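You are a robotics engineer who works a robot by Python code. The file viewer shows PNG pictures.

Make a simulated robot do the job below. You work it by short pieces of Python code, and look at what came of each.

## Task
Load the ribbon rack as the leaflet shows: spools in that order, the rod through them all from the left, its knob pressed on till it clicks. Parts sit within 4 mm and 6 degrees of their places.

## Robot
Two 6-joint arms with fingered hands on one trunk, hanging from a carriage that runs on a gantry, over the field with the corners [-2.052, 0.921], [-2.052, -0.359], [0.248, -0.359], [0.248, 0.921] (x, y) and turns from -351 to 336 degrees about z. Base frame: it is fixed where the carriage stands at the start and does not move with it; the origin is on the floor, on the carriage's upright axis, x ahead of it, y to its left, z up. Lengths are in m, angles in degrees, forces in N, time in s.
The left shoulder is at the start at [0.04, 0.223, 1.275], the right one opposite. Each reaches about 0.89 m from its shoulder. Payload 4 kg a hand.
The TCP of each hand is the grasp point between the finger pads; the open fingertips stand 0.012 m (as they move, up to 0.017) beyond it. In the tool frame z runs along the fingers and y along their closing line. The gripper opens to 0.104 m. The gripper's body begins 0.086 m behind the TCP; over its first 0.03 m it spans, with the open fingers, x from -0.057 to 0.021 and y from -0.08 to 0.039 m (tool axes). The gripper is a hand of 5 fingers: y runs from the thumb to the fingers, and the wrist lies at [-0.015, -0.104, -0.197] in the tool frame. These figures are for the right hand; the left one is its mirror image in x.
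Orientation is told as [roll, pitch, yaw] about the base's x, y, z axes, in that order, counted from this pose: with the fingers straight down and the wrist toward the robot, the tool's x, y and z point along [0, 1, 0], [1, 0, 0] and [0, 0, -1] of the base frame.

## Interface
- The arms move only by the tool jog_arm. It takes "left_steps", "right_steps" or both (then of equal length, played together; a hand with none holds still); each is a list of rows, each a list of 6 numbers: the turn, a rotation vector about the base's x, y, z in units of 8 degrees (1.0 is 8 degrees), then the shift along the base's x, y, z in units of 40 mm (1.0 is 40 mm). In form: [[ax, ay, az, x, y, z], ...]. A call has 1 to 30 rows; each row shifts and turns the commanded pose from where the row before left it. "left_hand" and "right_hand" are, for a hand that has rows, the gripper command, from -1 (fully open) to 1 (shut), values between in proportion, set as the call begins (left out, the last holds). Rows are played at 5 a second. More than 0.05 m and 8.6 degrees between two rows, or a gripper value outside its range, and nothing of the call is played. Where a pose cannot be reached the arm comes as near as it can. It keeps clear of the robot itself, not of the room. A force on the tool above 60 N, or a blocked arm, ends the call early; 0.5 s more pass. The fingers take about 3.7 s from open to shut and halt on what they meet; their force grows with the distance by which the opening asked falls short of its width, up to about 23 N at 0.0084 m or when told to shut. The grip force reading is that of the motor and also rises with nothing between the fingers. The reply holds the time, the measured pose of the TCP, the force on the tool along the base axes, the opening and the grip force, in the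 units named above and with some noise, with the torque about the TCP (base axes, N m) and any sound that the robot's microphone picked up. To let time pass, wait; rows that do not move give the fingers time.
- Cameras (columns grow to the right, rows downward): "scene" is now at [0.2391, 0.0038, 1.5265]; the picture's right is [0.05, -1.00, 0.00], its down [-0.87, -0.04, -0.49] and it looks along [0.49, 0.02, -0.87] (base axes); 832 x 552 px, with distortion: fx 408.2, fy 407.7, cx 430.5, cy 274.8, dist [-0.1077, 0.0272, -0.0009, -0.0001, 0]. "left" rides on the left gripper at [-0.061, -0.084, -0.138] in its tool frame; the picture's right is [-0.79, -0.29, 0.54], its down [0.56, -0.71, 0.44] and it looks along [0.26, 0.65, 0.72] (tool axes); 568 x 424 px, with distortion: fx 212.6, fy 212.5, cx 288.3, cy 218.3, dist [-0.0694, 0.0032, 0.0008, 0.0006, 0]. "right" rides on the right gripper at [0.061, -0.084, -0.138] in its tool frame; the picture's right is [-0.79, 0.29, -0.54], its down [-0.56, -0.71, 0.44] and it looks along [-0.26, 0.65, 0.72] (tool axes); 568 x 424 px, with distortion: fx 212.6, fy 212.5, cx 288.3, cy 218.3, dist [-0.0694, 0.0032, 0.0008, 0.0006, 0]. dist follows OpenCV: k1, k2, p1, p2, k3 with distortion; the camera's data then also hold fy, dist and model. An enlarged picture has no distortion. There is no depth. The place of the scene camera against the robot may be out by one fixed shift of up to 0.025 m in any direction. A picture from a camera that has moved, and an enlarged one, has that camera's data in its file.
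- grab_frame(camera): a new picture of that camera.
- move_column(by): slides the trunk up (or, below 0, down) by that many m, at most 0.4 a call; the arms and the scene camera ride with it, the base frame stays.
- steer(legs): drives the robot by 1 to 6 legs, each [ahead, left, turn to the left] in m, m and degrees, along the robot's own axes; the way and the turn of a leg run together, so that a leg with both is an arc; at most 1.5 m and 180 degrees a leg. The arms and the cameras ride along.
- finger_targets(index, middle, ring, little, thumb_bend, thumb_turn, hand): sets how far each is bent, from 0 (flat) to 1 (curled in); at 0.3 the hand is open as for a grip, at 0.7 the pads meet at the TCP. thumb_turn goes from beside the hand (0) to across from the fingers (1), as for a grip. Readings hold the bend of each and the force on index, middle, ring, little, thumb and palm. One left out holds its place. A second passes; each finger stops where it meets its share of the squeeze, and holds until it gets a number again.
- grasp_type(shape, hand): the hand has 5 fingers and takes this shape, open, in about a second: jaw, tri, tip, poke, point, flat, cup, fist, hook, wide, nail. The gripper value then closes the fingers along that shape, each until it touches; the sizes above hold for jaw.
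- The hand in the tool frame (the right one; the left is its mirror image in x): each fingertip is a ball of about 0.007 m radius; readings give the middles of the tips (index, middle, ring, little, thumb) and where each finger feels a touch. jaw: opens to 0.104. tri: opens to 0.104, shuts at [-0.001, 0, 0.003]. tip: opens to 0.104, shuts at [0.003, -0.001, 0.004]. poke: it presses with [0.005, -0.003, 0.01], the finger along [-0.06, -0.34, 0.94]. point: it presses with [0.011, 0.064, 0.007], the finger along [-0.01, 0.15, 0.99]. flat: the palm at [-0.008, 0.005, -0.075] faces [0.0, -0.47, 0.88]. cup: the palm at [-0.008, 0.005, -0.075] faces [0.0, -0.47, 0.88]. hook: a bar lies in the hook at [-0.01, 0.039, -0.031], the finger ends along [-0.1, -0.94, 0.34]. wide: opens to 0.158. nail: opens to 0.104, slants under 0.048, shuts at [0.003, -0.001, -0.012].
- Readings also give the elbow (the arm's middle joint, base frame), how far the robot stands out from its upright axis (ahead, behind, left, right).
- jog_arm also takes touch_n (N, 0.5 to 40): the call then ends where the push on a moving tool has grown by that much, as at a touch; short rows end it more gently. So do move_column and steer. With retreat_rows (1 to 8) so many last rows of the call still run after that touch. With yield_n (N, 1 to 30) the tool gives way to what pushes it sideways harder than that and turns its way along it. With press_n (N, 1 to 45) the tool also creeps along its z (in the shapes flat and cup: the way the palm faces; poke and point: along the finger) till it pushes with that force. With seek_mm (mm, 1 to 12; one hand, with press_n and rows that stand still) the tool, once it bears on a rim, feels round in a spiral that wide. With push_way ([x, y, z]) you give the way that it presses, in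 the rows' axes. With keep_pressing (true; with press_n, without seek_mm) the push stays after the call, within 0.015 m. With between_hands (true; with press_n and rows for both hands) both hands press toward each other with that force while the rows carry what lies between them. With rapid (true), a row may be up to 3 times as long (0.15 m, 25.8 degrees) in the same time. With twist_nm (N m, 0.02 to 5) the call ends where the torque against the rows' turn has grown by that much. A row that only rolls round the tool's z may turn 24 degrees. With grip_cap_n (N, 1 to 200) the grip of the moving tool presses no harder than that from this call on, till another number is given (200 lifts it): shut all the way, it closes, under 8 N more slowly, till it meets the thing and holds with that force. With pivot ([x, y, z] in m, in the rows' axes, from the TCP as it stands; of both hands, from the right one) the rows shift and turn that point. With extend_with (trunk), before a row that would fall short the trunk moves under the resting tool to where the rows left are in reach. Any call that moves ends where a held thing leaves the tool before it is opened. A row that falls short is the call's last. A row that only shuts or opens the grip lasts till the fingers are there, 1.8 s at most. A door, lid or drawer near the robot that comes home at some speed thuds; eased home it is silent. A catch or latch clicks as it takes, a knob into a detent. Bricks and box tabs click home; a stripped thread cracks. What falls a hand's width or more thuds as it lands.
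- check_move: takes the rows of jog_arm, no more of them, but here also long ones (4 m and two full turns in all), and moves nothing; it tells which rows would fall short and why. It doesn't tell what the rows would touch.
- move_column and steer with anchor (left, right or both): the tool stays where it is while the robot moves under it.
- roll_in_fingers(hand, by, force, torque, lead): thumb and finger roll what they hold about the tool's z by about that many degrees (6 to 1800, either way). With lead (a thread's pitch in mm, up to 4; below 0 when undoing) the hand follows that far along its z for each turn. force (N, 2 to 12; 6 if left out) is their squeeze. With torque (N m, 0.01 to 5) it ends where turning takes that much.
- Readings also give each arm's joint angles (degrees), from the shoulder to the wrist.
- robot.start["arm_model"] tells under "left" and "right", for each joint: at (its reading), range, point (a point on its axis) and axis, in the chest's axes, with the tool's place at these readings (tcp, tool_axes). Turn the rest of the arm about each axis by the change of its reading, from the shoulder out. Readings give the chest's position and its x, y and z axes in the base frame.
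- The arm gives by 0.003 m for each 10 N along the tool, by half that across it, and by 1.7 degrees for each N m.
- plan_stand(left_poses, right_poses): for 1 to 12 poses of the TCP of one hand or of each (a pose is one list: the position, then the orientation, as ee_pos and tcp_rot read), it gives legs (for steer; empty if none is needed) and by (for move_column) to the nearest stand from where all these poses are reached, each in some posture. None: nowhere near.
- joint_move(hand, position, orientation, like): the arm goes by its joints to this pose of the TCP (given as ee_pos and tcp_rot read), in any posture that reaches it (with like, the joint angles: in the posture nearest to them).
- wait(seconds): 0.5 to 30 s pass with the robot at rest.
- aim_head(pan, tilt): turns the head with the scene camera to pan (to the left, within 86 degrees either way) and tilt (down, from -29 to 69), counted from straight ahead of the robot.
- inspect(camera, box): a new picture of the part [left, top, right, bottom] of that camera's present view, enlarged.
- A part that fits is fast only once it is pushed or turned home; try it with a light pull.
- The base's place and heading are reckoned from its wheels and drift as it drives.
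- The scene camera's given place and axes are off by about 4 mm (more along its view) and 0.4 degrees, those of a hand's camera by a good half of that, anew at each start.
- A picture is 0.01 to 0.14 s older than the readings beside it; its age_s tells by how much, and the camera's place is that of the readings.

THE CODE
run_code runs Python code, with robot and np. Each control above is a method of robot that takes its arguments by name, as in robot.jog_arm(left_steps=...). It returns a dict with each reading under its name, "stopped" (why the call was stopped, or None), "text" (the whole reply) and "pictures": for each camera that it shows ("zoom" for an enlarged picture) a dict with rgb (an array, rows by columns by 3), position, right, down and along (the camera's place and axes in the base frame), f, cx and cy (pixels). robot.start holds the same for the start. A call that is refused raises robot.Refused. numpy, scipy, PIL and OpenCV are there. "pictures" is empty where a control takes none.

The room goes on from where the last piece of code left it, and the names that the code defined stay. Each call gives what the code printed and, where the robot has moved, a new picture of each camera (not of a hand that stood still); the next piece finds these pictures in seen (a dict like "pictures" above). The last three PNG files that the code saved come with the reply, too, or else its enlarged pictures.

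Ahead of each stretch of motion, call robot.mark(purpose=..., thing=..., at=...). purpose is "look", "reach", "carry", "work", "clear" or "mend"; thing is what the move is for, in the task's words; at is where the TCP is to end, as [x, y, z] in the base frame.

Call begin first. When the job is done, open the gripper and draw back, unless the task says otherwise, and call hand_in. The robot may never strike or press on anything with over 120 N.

Request:
begin()

```text
The code runs in /workdir/runs/start0.
time: 0.0
left_ee_pos: [0.5588, 0.2741, 1.0848]
left_tcp_rot: [0.0, 0.0, 0.0]
left_force: [-0.7, 0.4, -0.2]
left_moment: [0.0, -0.01, 0.04]
left_grip_width: 0.1039
left_gripper_force: 0.1
left_shape: jaw
left_bend: [0.3, 0.3, 0.3, 0.3, 0.3, 0.98]
left_finger forces: [0.0, 0.1, 0.0, 0.1, 0.0, 0.0]
left_fingertips: [[-0.0107, 0.0577, 0.0024], [0.0106, 0.059, 0.0041], [0.0309, 0.0582, 0.0001], [0.0546, 0.055, -0.0179], [0.0001, -0.0589, 0.0022]]
left_joint angles: [38.8, 0.9, 0.0, 112.5, 0.9, -114.2, 0.4]
left_elbow: [0.2799, 0.2262, 1.0251]
right_ee_pos: [0.5893, -0.2168, 1.0318]
right_tcp_rot: [0.0, 0.0, -0.1]
right_force: [-0.2, -0.3, -0.7]
right_moment: [0.0, -0.02, -0.03]
right_grip_width: 0.1034
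right_gripper_force: 0.1
right_shape: jaw
right_bend: [0.3, 0.3, 0.3, 0.3, 0.3, 0.98]
right_finger forces: [0.0, 0.0, 0.0, 0.1, 0.1, 0.0]
right_fingertips: [[0.0113, 0.0584, 0.0022], [-0.0108, 0.0588, 0.0048], [-0.0309, 0.0594, 0.0002], [-0.0549, 0.0554, -0.0173], [-0.0001, -0.0581, 0.0019]]
right_joint angles: [35.7, -10.4, 0.0, 103.5, -10.7, -102.0, -2.5]
right_elbow: [0.2599, -0.1621, 1.0189]
trunk travel left (down, up): [-0.448, 0.352]
robot x, y, heading: [0.0006, -0.0033, 0.0]
stands out: [0.665, 0.094, 0.337, 0.288]
chest position: [-0.0005, -0.0003, 1.2744]
chest axes: [[1.0, 0.0, 0.0], [0.0, 1.0, 0.0], [0.0, 0.0, 1.0]]
head pan, tilt: [2.7, 60.4]
at 0 s; pictures: scene, right, left
```

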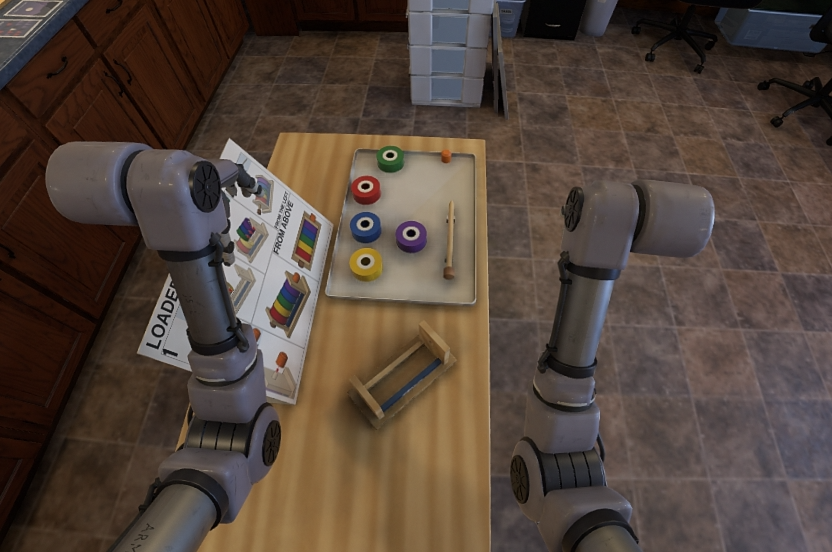

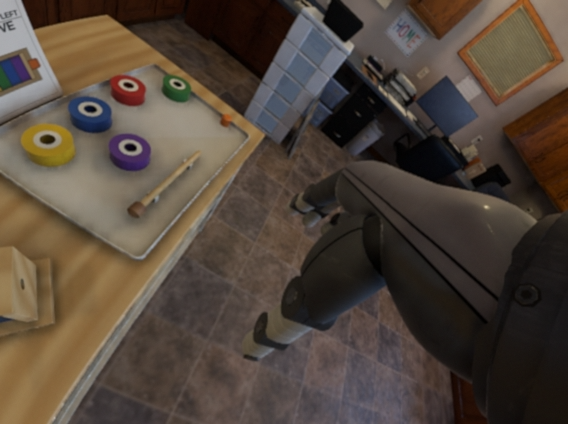

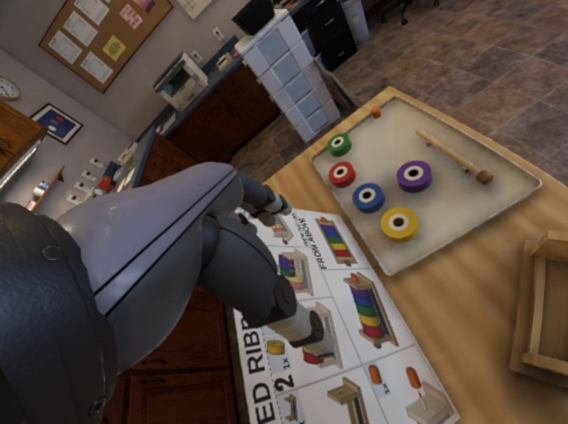

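```python
import json, cv2
from PIL import Image
print(robot.start.keys())
print(robot.start['arm_model'])
for k,p in robot.start['pictures'].items():
    print(k,{a:b for a,b in p.items() if a!='rgb'}, p['rgb'].shape)
def save(p,n):
    Image.fromarray(p['rgb'] if isinstance(p,dict) else p).save(n)
z1=robot.inspect(camera='scene',box=[130,130,350,410])['pictures']['zoom']
z2=robot.inspect(camera='scene',box=[320,135,490,315])['pictures']['zoom']
z3=robot.inspect(camera='scene',box=[335,310,475,440])['pictures']['zoom']
print({a:b for a,b in z3.items() if a!='rgb'}, z3['rgb'].shape)
```

```text
dict_keys(['stopped', 'text', 'time', 'left_ee_pos', 'left_tcp_rot', 'left_force', 'left_moment', 'left_grip_width', 'left_gripper_force', 'left_shape', 'left_bend', 'left_finger forces', 'left_fingertips', 'left_joint angles', 'left_elbow', 'right_ee_pos', 'right_tcp_rot', 'right_force', 'right_moment', 'right_grip_width', 'right_gripper_force', 'right_shape', 'right_bend', 'right_finger forces', 'right_fingertips', 'right_joint angles', 'right_elbow', 'trunk travel left (down, up)', 'robot x, y, heading', 'stands out', 'chest position', 'chest axes', 'head pan, tilt', 'pictures', 'arm_model'])
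{'left': {'at': [38.76, 0.87, 0.0, 112.51, 0.93, -114.24, 0.41], 'range': [[-66.0, 170.0], [-23.0, 147.0], [0.0, 0.0], [2.0, 144.0], [-164.0, 164.0], [-115.0, 115.0], [-172.0, 172.0]], 'point': [[0.04, 0.1524, 0.0], [0.04, 0.223, 0.0], [0.1046, 0.2246, -0.0805], [0.279, 0.2282, -0.2493], [0.3531, 0.228, -0.1772], [0.4543, 0.2894, 0.0072], [0.4875, 0.2894, -0.0367]], 'axis': [[0.0, -1.0, 0.0], [0.7797, 0.0, 0.6261], [0.0, 0.0, 0.0], [0.0095, -0.9999, -0.0118], [-0.4807, 0.0058, -0.8769], [-0.0048, -1.0, -0.004], [-0.6022, -0.0002, 0.7983]], 'slides': [False, False, False, False, False, False, False], 'tcp': [0.5589, 0.2744, -0.19], 'tool_axes': [[-0.0008, 1.0, -0.0003], [1.0, 0.0008, 0.0005], [0.0005, -0.0003, -1.0]]}, 'right': {'at': [35.7, -10.44, 0.0, 103.53, -10.67, -102.0, -2.49], 'range': [[-66.0, 170.0], [-23.0, 147.0], [0.0, 0.0], [2.0, 144.0], [-164.0, 164.0], [-115.0, 115.0], [-172.0, 172.0]], 'point': [[0.04, -0.1523, 0.0], [0.04, -0.223, 0.0], [0.0992, -0.2043, -0.0824], [0.2621, -0.1606, -0.2572], [0.3495, -0.1595, -0.202], [0.4849, -0.2309, -0.0452], [0.518, -0.2309, -0.0891]], 'axis': [[0.0, -1.0, 0.0], [-0.8121, 0.0, -0.5835], [0.0, 0.0, 0.0], [0.1058, -0.9834, -0.1472], [0.6553, -0.0424, 0.7542], [-0.0346, -0.9991, -0.0261], [0.6019, 0.0, -0.7986]], 'slides': [False, False, False, False, False, False, False], 'tcp': [0.5894, -0.2159, -0.2425], 'tool_axes': [[-0.0001, 1.0, 0.0], [1.0, 0.0001, 0.0001], [0.0001, 0.0, -1.0]]}}
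scene {'position': array([0.2391, 0.0038, 1.5265]), 'right': array([ 0.0479, -0.9989,  0.    ]), 'down': array([-0.8685, -0.0416, -0.494 ]), 'along': array([ 0.4934,  0.0236, -0.8695]), 'f': 408.2, 'cx': 430.5, 'cy': 274.8, 'fy': 407.7, 'dist': array([-1.077e-01,  2.720e-02, -9.000e-04, -1.000e-04,  0.000e+00]), 'model': 'radial', 'age_s': 0.037} (552, 832, 3)
right {'position': array([ 0.5067, -0.1549,  1.1707]), 'right': array([ 0.2883, -0.7893,  0.5421]), 'down': array([-0.7068, -0.5574, -0.4357]), 'along': array([ 0.646 , -0.2575, -0.7186]), 'f': 212.6, 'cx': 288.3, 'cy': 218.3, 'fy': 212.5, 'dist': array([-0.0694,  0.0032,  0.0008,  0.0006,  0.    ]), 'model': 'radial', 'age_s': 0.044} (424, 568, 3)
left {'position': array([0.4744, 0.2141, 1.2241]), 'right': array([-0.2866, -0.7888, -0.5438]), 'down': array([-0.7054,  0.5578, -0.4375]), 'along': array([ 0.6484,  0.2582, -0.7162]), 'f': 212.6, 'cx': 288.3, 'cy': 218.3, 'fy': 212.5, 'dist': array([-0.0694,  0.0032,  0.0008,  0.0006,  0.    ]), 'model': 'radial', 'age_s': 0.034} (424, 568, 3)
{'position': array([0.2391, 0.0038, 1.5265]), 'right': array([ 0.0479, -0.9989,  0.    ]), 'down': array([-0.8685, -0.0416, -0.494 ]), 'along': array([ 0.4934,  0.0236, -0.8695]), 'f': 1672.6, 'cx': 523.4, 'cy': -144.6, 'age_s': 0.037} (550, 832, 3)
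at 0 s; pictures: 002_zoom.png, 003_zoom.png, 004_zoom.png
```

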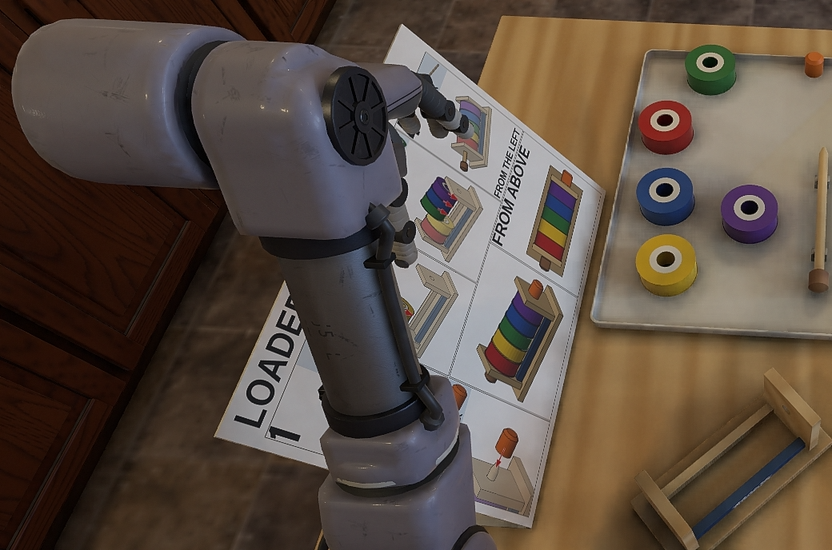

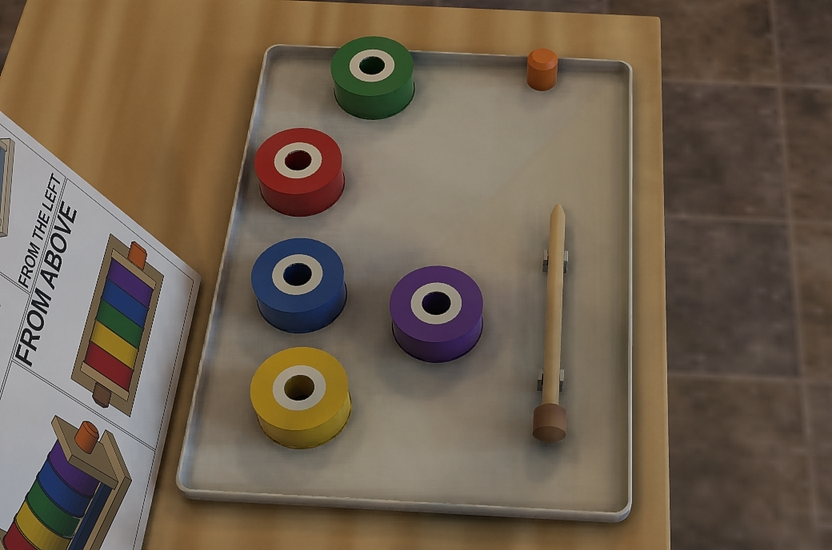

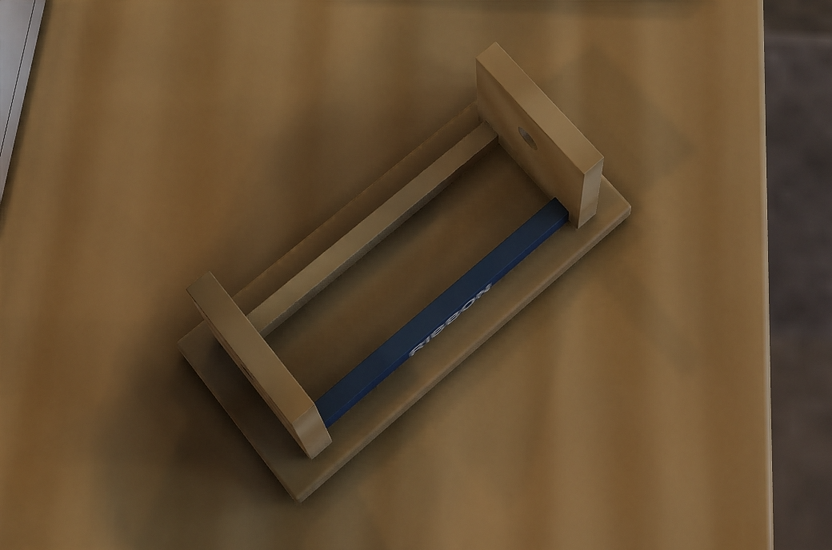

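```python
l1=robot.inspect(camera='left',box=[225,200,465,424])['pictures']['zoom']
r1=robot.inspect(camera='right',box=[0,0,280,270])['pictures']['zoom']
l2=robot.inspect(camera='left',box=[300,80,568,300])['pictures']['zoom']
```

```text
at 0 s; pictures: 005_zoom.png, 006_zoom.png, 007_zoom.png
```

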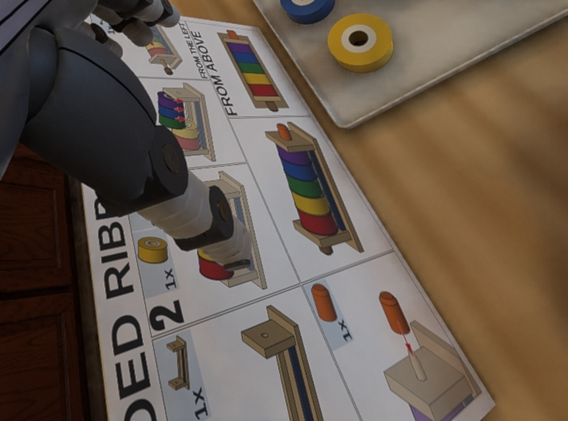

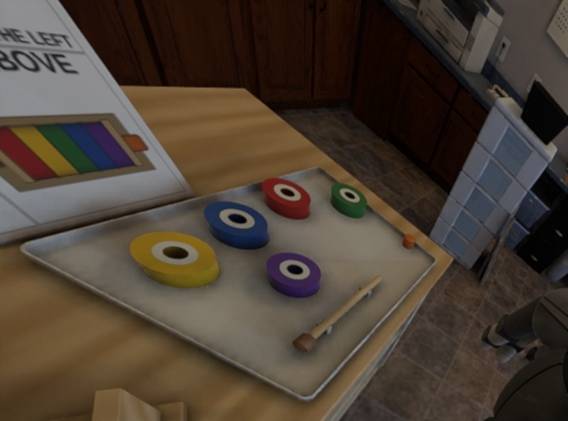

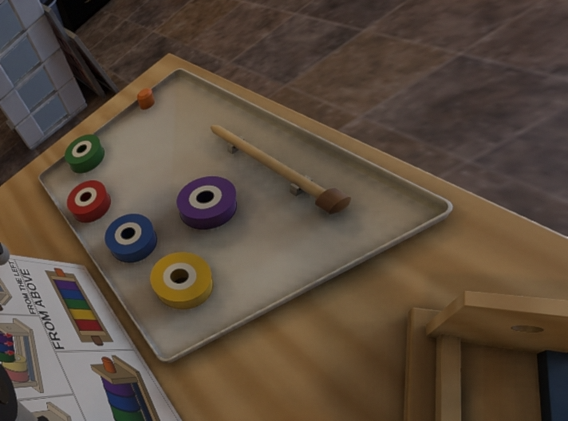

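```python
a=robot.inspect(camera='scene',box=[255,185,335,345])['pictures']['zoom']
b=robot.inspect(camera='scene',box=[215,160,295,270])['pictures']['zoom']
c=robot.inspect(camera='scene',box=[225,255,325,405])['pictures']['zoom']
for p,n in((a,'a.png'),(b,'b.png'),(c,'c.png')):
    im=np.rot90(p['rgb'],-1)
    im=cv2.resize(np.ascontiguousarray(im),None,fx=1.6,fy=1.6,interpolation=cv2.INTER_CUBIC)
    save(im,n)
```

```text
at 0 s; pictures: a.png, b.png, c.png
```

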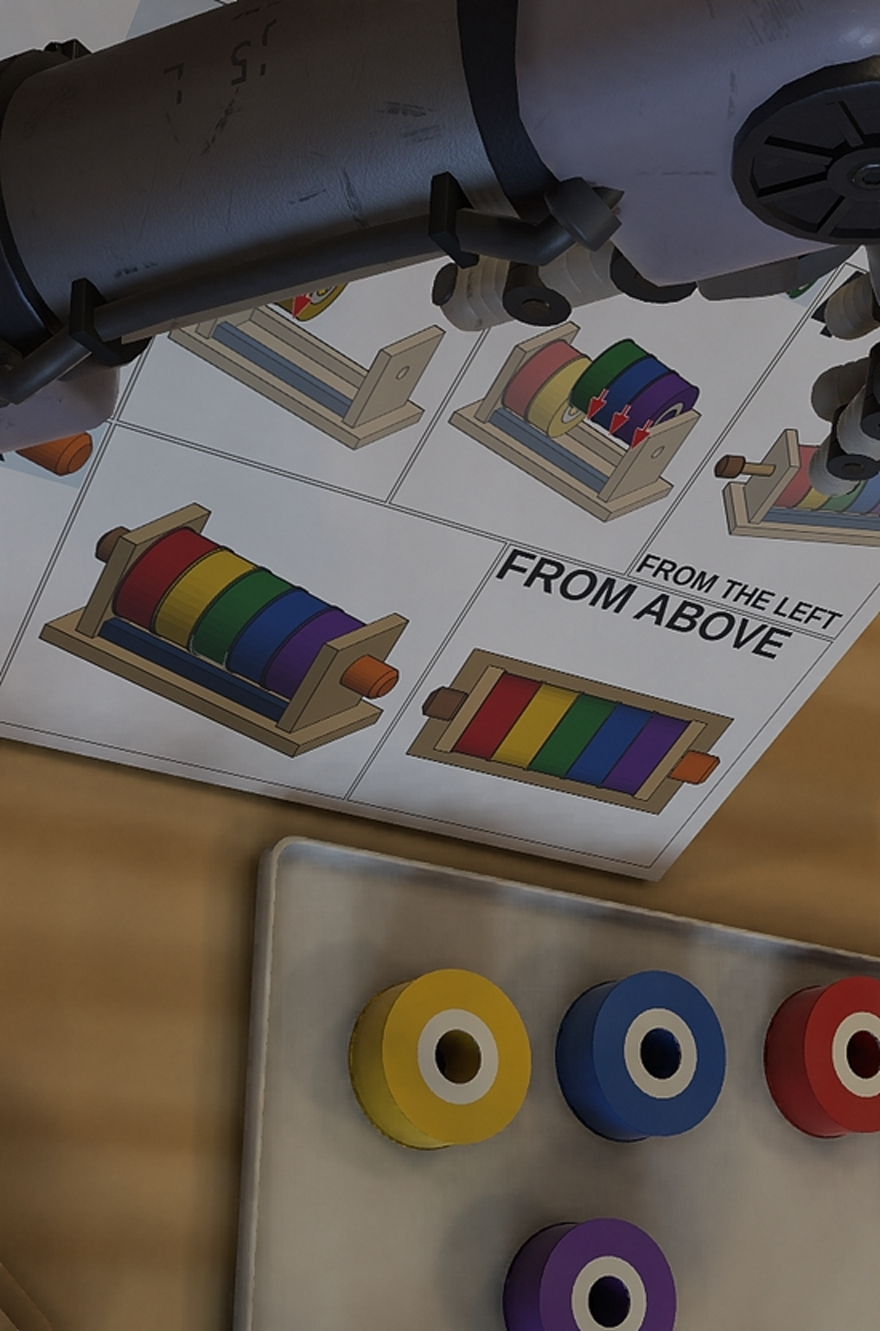

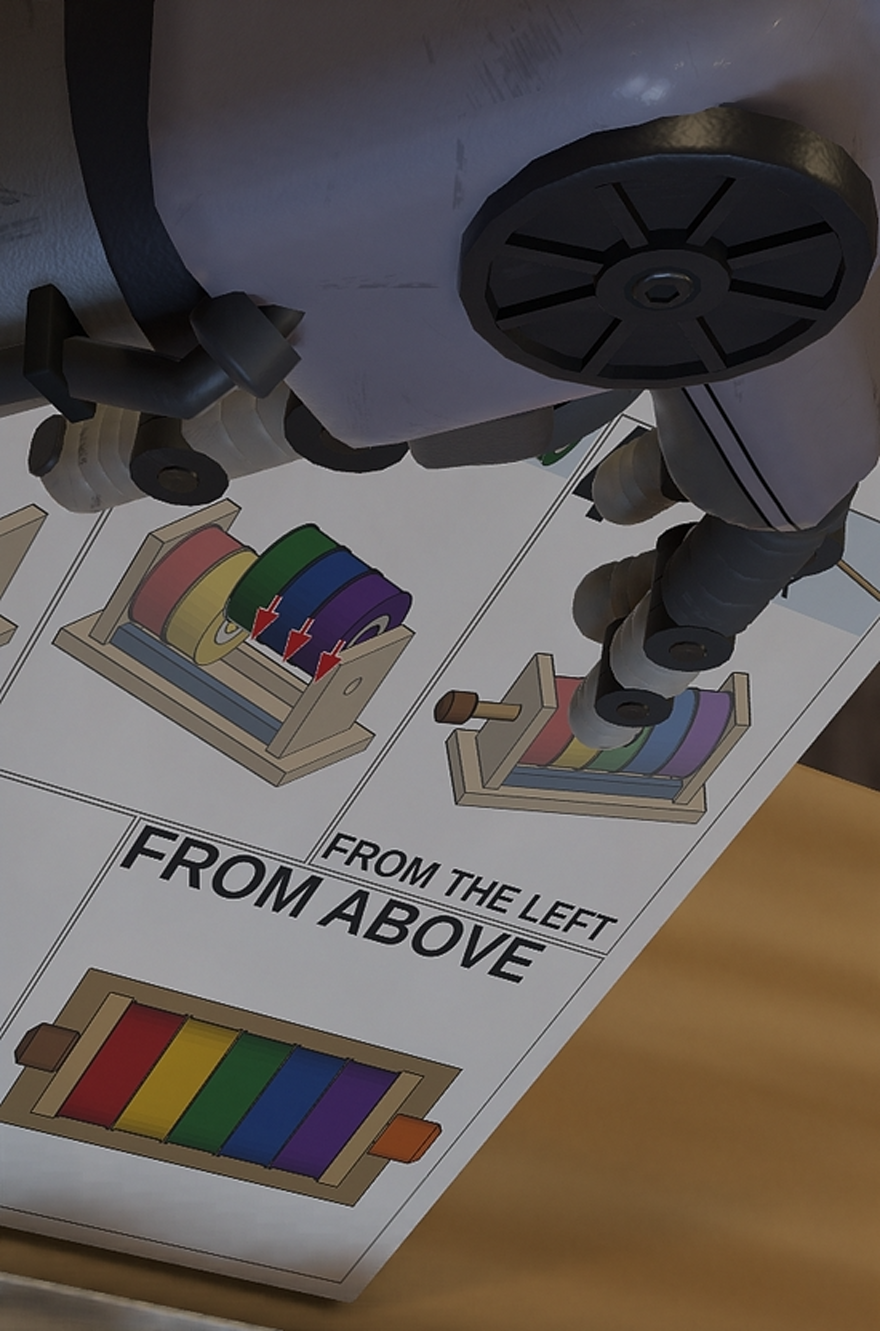

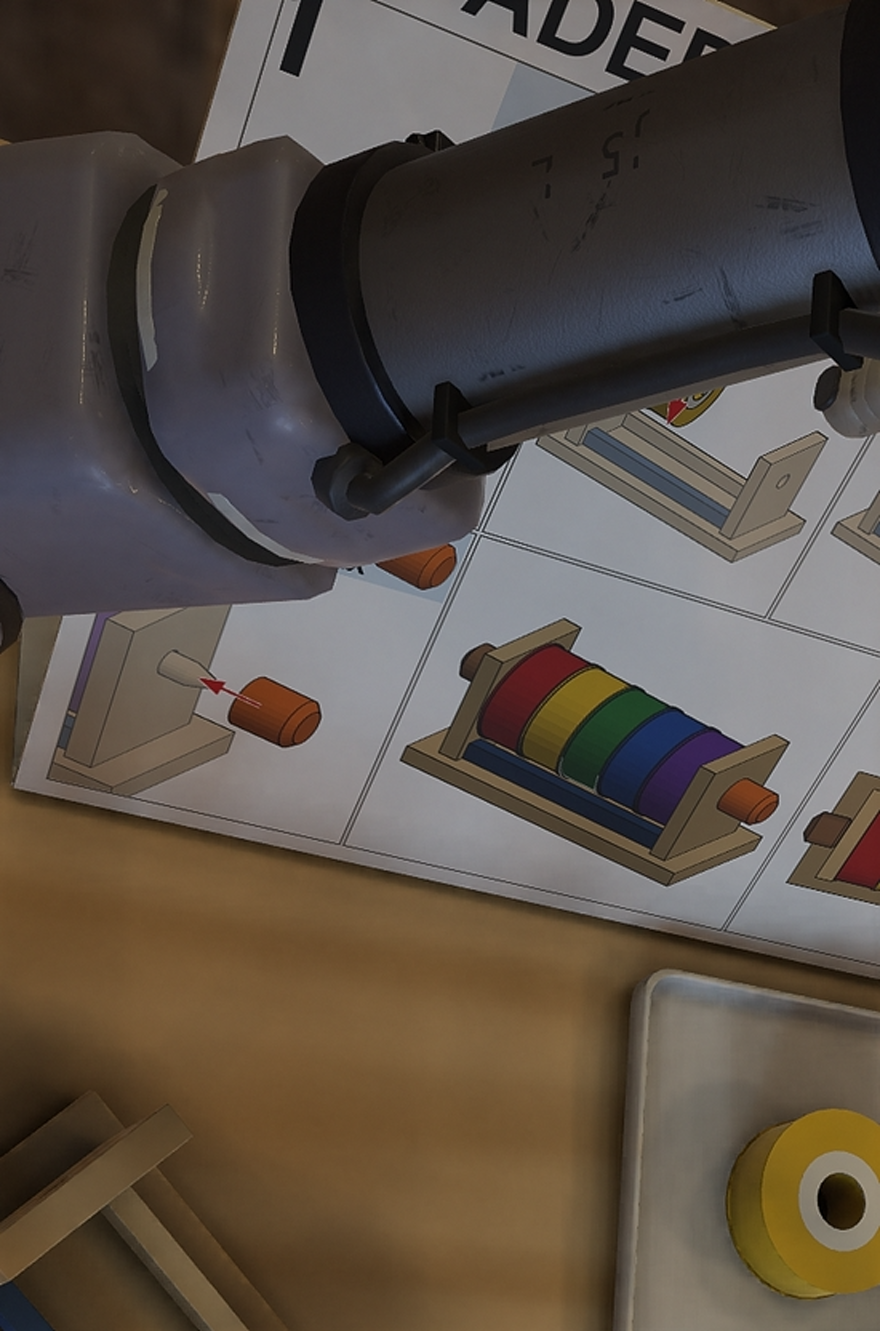

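```python
from scipy.spatial.transform import Rotation as Rot
from scipy.optimize import least_squares
np.set_printoptions(precision=4,suppress=True,linewidth=150)
def ray(p,u,v):
    if 'dist' in p:
        K=np.array([[p['f'],0,p['cx']],[0,p['fy'],p['cy']],[0,0,1]])
        x,y=cv2.undistortPoints(np.array([[[u,v]]],float),K,np.array(p['dist'],float)).ravel()
    else:
        x=(u-p['cx'])/p['f'];y=(v-p['cy'])/p['f']
    d=p['along']+x*p['right']+y*p['down']
    return np.array(p['position'],float),d/np.linalg.norm(d)
def proj(p,X):
    X=np.atleast_2d(X)-p['position']
    x=X@p['right']/(X@p['along']);y=X@p['down']/(X@p['along'])
    if 'dist' in p:
        k1,k2,p1,p2,k3=p['dist'];r2=x*x+y*y;s=1+k1*r2+k2*r2*r2+k3*r2**3
        x,y=x*s+2*p1*x*y+p2*(r2+2*x*x),y*s+p1*(r2+2*y*y)+2*p2*x*y
    return np.stack([p['f']*x+p['cx'],p.get('fy',p['f'])*y+p['cy']],1)
def onz(p,u,v,z):
    o,d=ray(p,u,v);return o+d*(z-o[2])/d[2]
def tri(obs):
    A=np.zeros((3,3));b=np.zeros(3);rs=[ray(*o) for o in obs]
    for o,d in rs:
        M=np.eye(3)-np.outer(d,d);A+=M;b+=M@o
    X=np.linalg.solve(A,b)
    return X,[float(np.linalg.norm(np.cross(X-o,d))) for o,d in rs]
def zoom(cam,box): return robot.inspect(camera=cam,box=[int(b) for b in box])['pictures']['zoom']
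def bright(im,g=0.7):
    return (255*(im/255.)**g).astype(np.uint8)
def show(p,n,s=1,g=0.75):
    im=bright(p['rgb'],g)
    if s!=1: im=cv2.resize(im,None,fx=s,fy=s,interpolation=cv2.INTER_CUBIC)
    save(im,n)
l3=zoom('left',[320,100,450,245]); r3=zoom('right',[15,65,245,225]); l4=zoom('left',[490,220,568,395])
show(l3,'a.png',2);show(r3,'b.png',2);show(l4,'c.png',2)
```

```text
at 0 s; pictures: a.png, b.png, c.png
```

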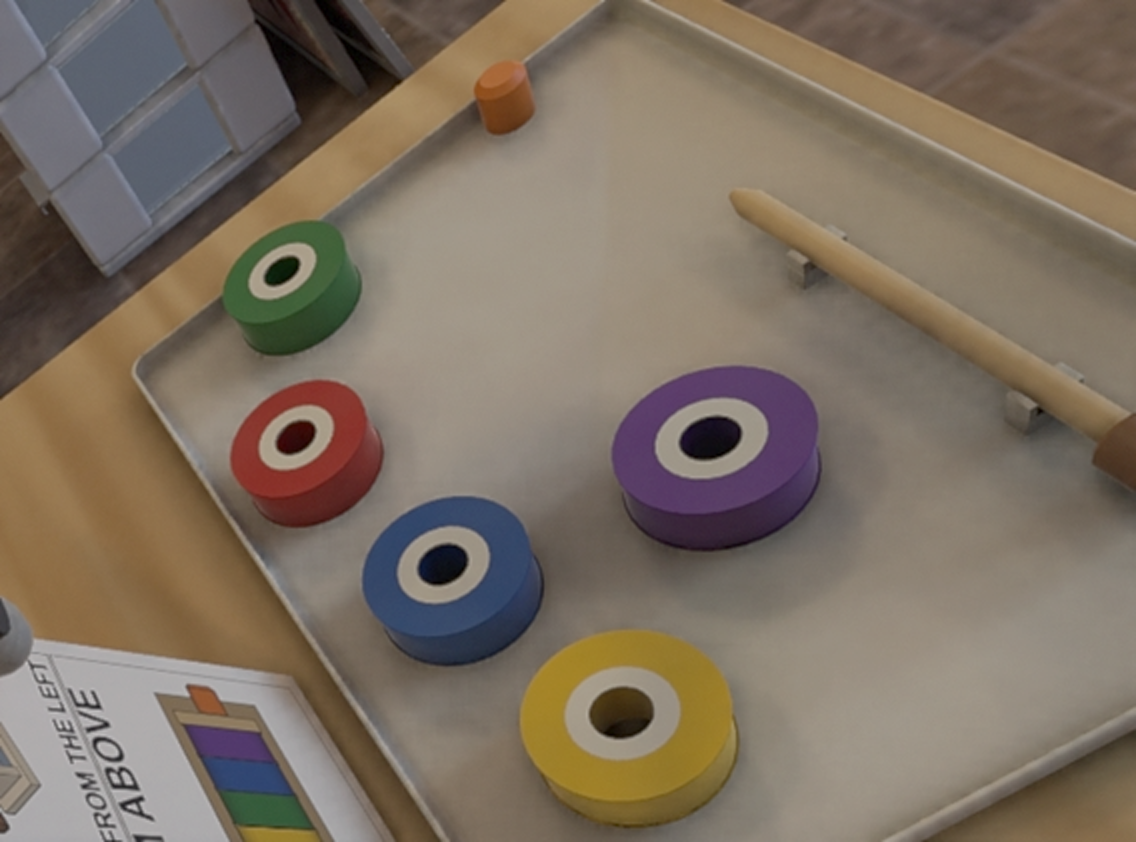

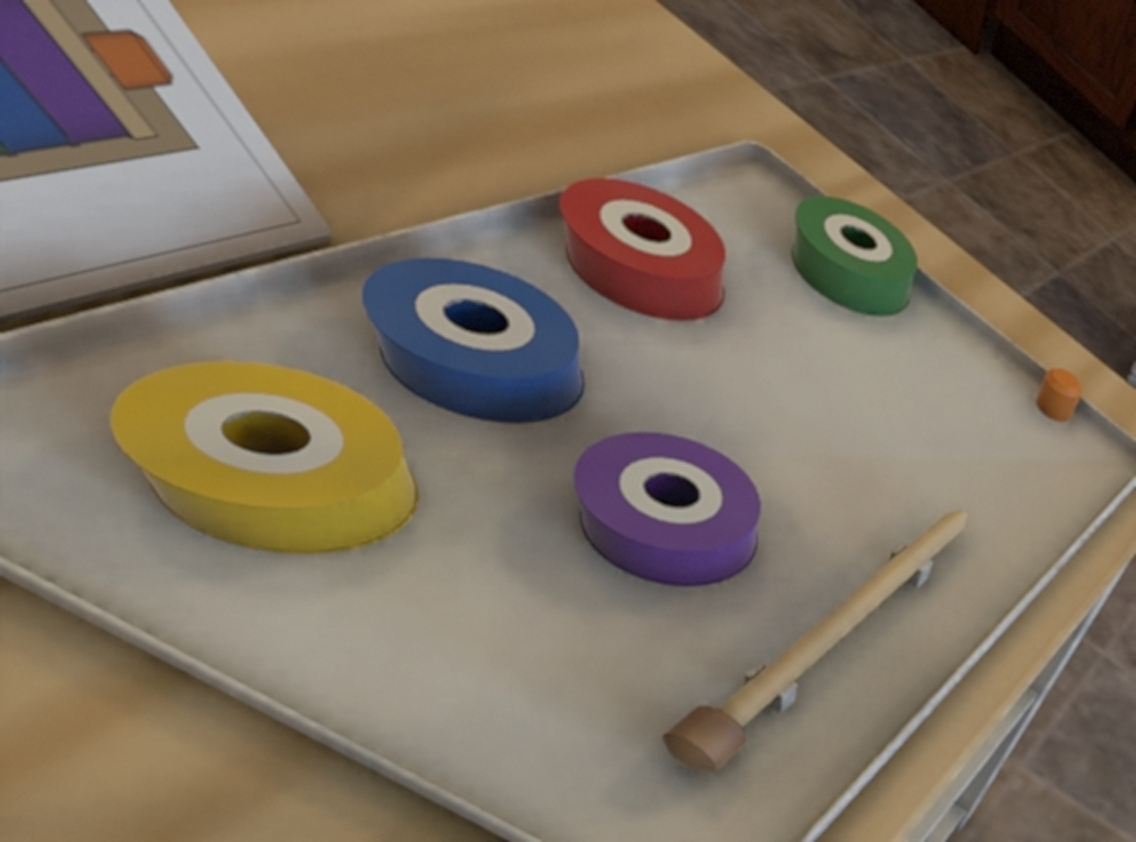

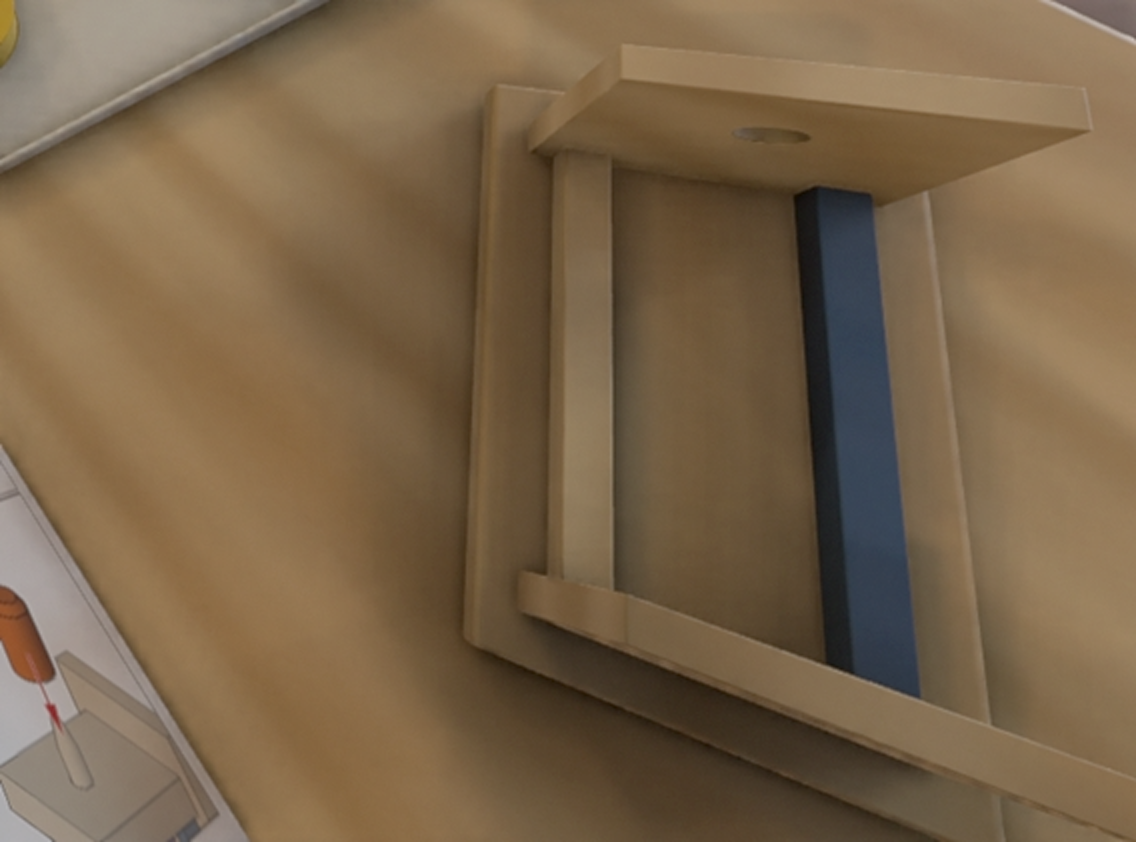

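```python
def h(u,v,s=2): return ((u+0.5)/s-0.5,(v+0.5)/s-0.5)
obs={'green':[(372,65),h(282,270),h(858,237)],
'red':[(298,160),h(295,437),h(646,227)],
'blue':[(297,274),h(443,564),h(476,317)],
'yellow':[(299,388),h(622,712),h(266,432)],
'purple':[(436,303),h(711,437),h(671,490)],
'knob':[(543,55),h(500,78),h(1063,379)],
'tip':[(558,205),h(732,196),h(964,515)]}
for k,(s,l,r) in obs.items():
    print(k,tri([(l3,*l),(r3,*r)]),tri([(z2,*s),(l3,*l),(r3,*r)]))
r4=zoom('right',[0,235,90,345]); z4=zoom('scene',[340,315,465,435])
show(r4,'a.png',2);show(z4,'b.png',2,0.6)
```

```text
green (array([1.0059, 0.1315, 0.7916]), [0.0008702576263640474, 0.0008702576263640141]) (array([1.0032, 0.1351, 0.7914]), [0.008140989904839623, 0.003462562328176838, 0.004987659172818973])
red (array([0.8968, 0.1804, 0.7914]), [0.0009240076010731286, 0.0009240076010732208]) (array([0.8963, 0.1842, 0.7902]), [0.007021738739778555, 0.0038052244564542935, 0.003770312029655803])
blue (array([0.7827, 0.1652, 0.7919]), [0.0008613030673238357, 0.0008613030673240382]) (array([0.7828, 0.1697, 0.7907]), [0.007249157682029407, 0.004513404011962326, 0.003405789524278952])
yellow (array([0.6821, 0.1505, 0.7927]), [0.0009263068200812647, 0.0009263068200813808]) (array([0.6822, 0.1551, 0.7919]), [0.007353153781301318, 0.004717125193877486, 0.0034200393730208284])
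purple (array([0.7618, 0.0582, 0.7923]), [0.0005903998518597183, 0.000590399851859611]) (array([0.761 , 0.063 , 0.7921]), [0.008695907828996359, 0.004597545480294339, 0.00476147226098398])
knob (array([ 1.0243, -0.0124,  0.7901]), [0.0011565070345599979, 0.001156507034559838]) (array([ 1.0197, -0.0078,  0.7918]), [0.008727335525115329, 0.0029224610122996378, 0.006133905332489151])
tip (array([ 0.8751, -0.0311,  0.775 ]), [0.0008603186204259811, 0.0008603186204258037]) (array([ 0.8719, -0.0256,  0.7766]), [0.009901513013614853, 0.003846017029386336, 0.0065187770361299635])
at 0 s; pictures: a.png, b.png
```

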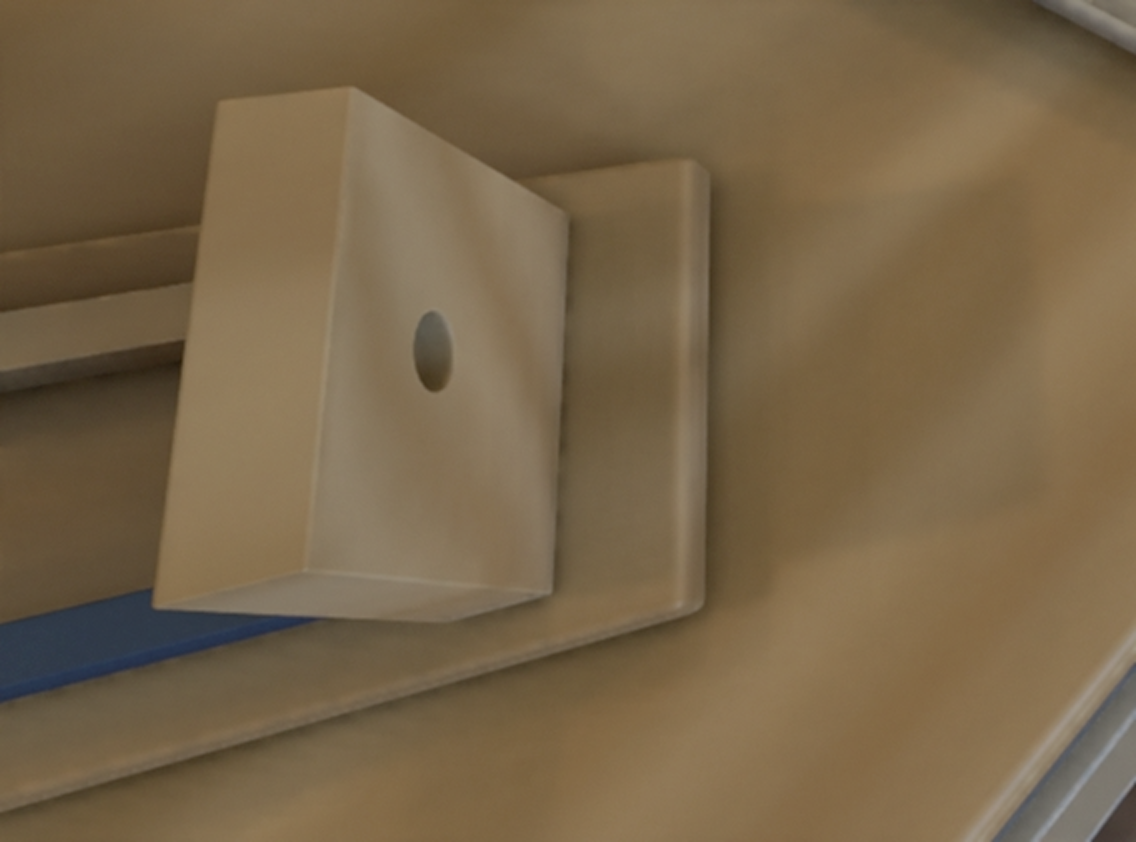

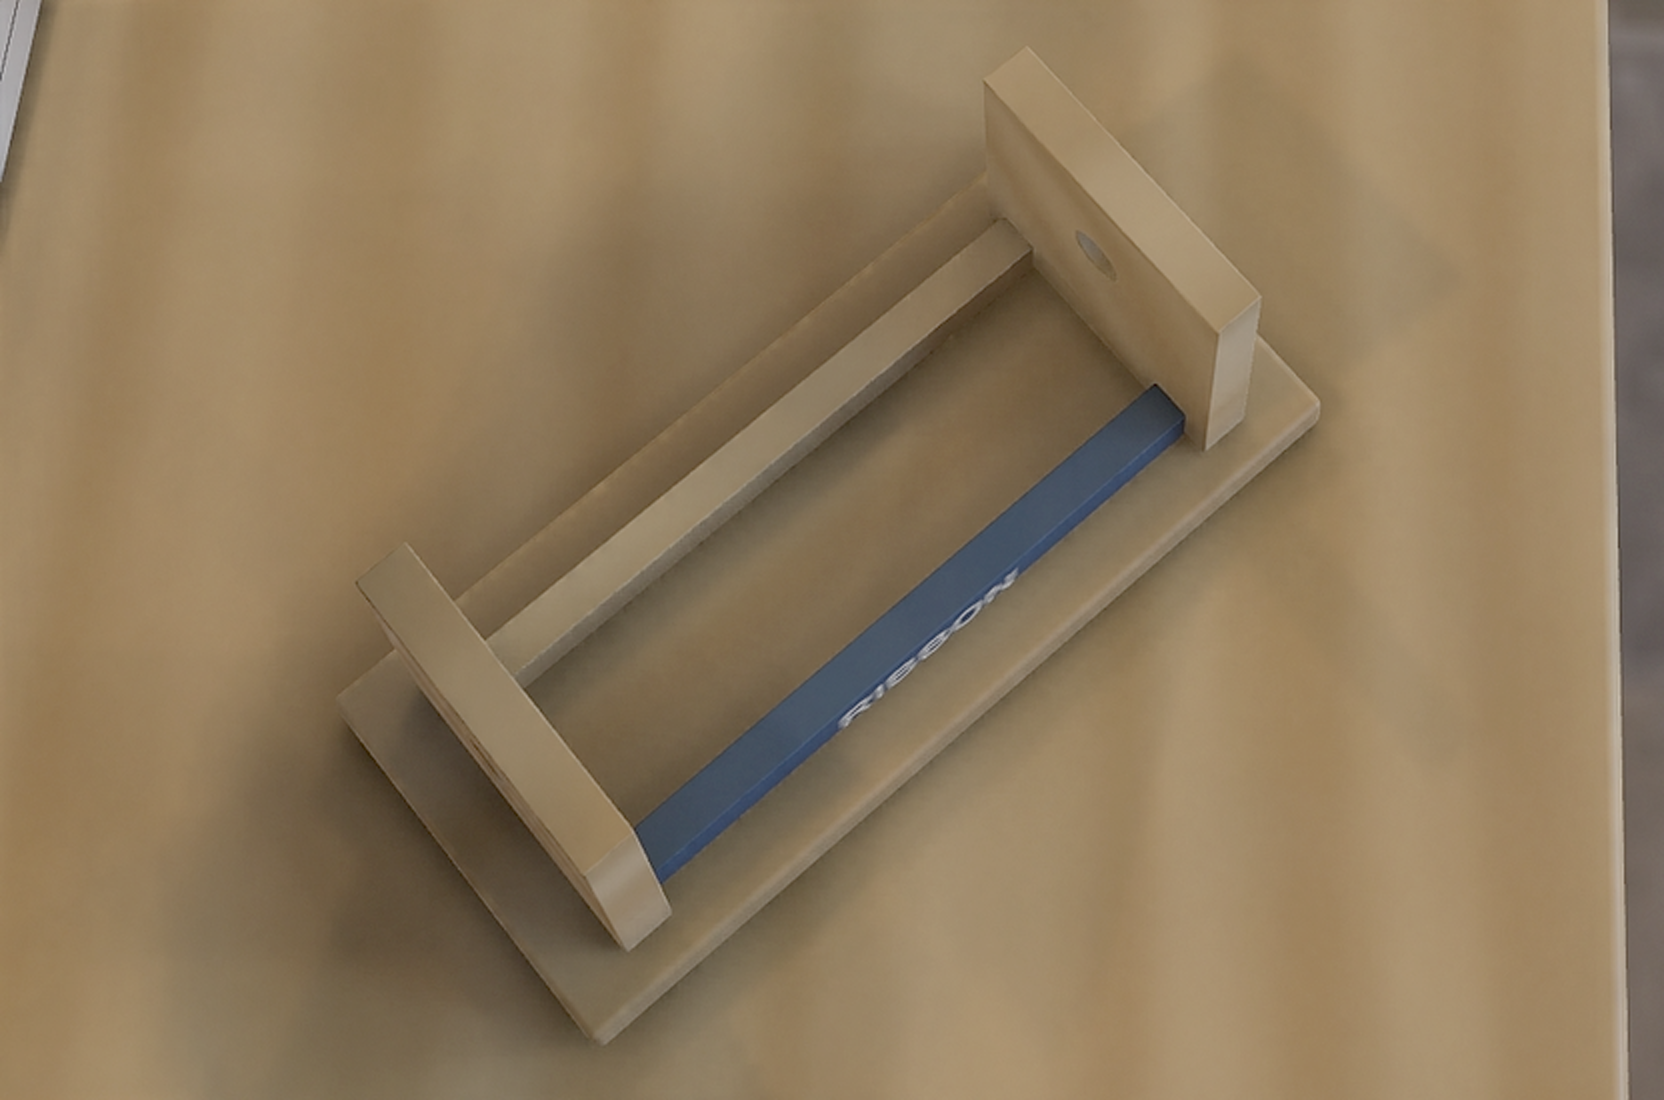

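```python
def corr(p,c):
    # c: 3 shift (camera axes) + 3 rotvec (camera axes)
    M=np.stack([p['right'],p['down'],p['along']],1)
    U,_,Vt=np.linalg.svd(M);M=U@Vt
    M2=M@Rot.from_rotvec(c[3:6]).as_matrix()
    q=dict(p);q['position']=p['position']+M@c[:3];q['right'],q['down'],q['along']=M2.T
    return q
names=['x','y','yaw','zb','L','t','W','H','g','g2','zr','zh','BL','BW']
def rk(P,f):
    d=dict(zip(names,P));u,v,w=eval(f,{},d);c,s=np.cos(d['yaw']),np.sin(d['yaw'])
    return np.array([d['x']+c*u-s*v,d['y']+s*u+c*v,w])
RO=[('s',z4,f,h(*uv)) for f,uv in [('L,W,H',(984,82)),('L+t,W,H',(1028,46)),('L+t,-W,H',(1261,296)),('L,-W,H',(1218,333)),('L,-W,zb',(1205,450)),('L+t,-W,zb',(1245,416)),
('-L-t,W,H',(356,583)),('-L,W,H',(406,542)),('-L,-W,H',(634,829)),('-L-t,-W,H',(585,875)),('-L-t,-W,zb',(627,951)),('-L,-W,zb',(672,912)),('L,0,zh',(1096,255)),('L,-g,zr',(1155,384)),('L,-g2,zr',(1184,416)),('L,g2,zr',(1004,217)),('L,g,zr',(1031,247)),('-BL,BW,zb',(335,699)),('-BL,-BW,zb',(600,1042)),('BL,-BW,zb',(1321,402))]]
RO+=[('l',l4,f,h(*uv)) for f,uv in [('L+t,W,H',(622,44)),('L,W,H',(620,80)),('L+t,-W,H',(1086,88)),('L,-W,H',(1091,130)),('L,W,zb',(530,150)),('L,0,zh',(771,135)),('L,-g,zr',(819,187)),('L,-g2,zr',(872,194)),('L,g2,zr',(567,151)),('L,g,zr',(611,156)),('L,-g,zb',(794,195)),('-L,W,H',(628,594)),('-L-t,W,H',(627,643)),('-L,W,zb',(521,571)),('-L-t,W,zb',(519,610))]]
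RO+=[('r',r4,f,h(*uv)) for f,uv in [('L,W,H',(219,101)),('L+t,W,H',(353,87)),('L+t,-W,H',(306,571)),('L,-W,H',(153,607)),('L+t,W,zb',(570,214)),('L+t,-W,zb',(552,594)),('L,-W,zb',(445,622)),('L+t,0,zh',(433,351))]]
keys=list(obs)
def res(x):
    C={'s':x[0:6],'l':x[6:12],'r':x[12:18]};P=x[18:32];pts=x[32:].reshape(-1,3);r=[]
    for c,p,f,uv in RO: r+=list((proj(corr(p,C[c]),rk(P,f))[0]-uv)/p['f']/0.0006)
    for k,X in zip(keys,pts):
        for c,p,uv in zip('slr',(z2,l3,r3),obs[k]): r+=list((proj(corr(p,C[c]),X)[0]-uv)/p['f']/(0.001 if k not in('tip','knob') else 0.003))
    r+=list((pts[:5,2]-pts[:5,2].mean())/0.0002)
    r+=list(C['s'][:3]/0.015)+list(C['s'][3:]/0.005)
    for c in 'lr': r+=list(C[c][:3]/0.002)+list(C[c][3:]/0.003)
    return np.array(r)
x0=np.r_[np.zeros(18),0.44,0.06,-0.85,0.77,0.075,0.012,0.04,0.84,0.02,0.03,0.78,0.81,0.1,0.05,np.array([tri([(l3,*obs[k][1]),(r3,*obs[k][2])])[0] for k in keys]).ravel()]
S=least_squares(res,x0,x_scale=0.01)
x=S.x;sd=np.sqrt(np.diag(np.linalg.inv(S.jac.T@S.jac)))
print(np.sqrt((S.fun**2).mean()),np.abs(S.fun).max());print(x[:18].reshape(3,6))
for n,v,s in zip(names,x[18:32],sd[18:32]):print(n,round(v,4),round(s,4))
print(np.degrees(x[20]))
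for k,X in zip(keys,x[32:].reshape(-1,3)):print(k,X)
CC={'s':x[0:6].copy(),'l':x[6:12].copy(),'r':x[12:18].copy()};RP=x[18:32].copy();PT=dict(zip(keys,x[32:].reshape(-1,3).copy()))
z5=zoom('scene',[425,190,475,290]);z6=zoom('scene',[425,140,470,175]);z7=zoom('scene',[340,200,440,290])
show(z5,'a.png',2);show(z6,'b.png',2);show(z7,'c.png',2)
```

```text
1.252639404242318 7.8508348509668435
[[ 0.0121  0.0011 -0.0162  0.0027  0.0033 -0.0054]
 [ 0.0002 -0.0002 -0.0001  0.0052  0.001  -0.0007]
 [-0.0005 -0.0002  0.0002  0.0016 -0.0031  0.0011]]
x 0.4427 0.0015
y 0.0504 0.0014
yaw -0.7997 0.0019
zb 0.7782 0.0036
L 0.072 0.0006
t 0.0115 0.0001
W 0.0355 0.0003
H 0.855 0.003
g 0.0201 0.0002
g2 0.0296 0.0002
zr 0.7896 0.0035
zh 0.8258 0.0033
BL 0.0985 0.0008
BW 0.0446 0.0004
-45.821308413592675
green [0.9999 0.1299 0.7979]
red [0.8921 0.1782 0.7978]
blue [0.7797 0.1635 0.7978]
yellow [0.6806 0.1491 0.7978]
purple [0.7591 0.0576 0.7978]
knob [ 1.0177 -0.0124  0.7972]
tip [ 0.8705 -0.0307  0.7817]
at 0 s; pictures: a.png, b.png, c.png
```

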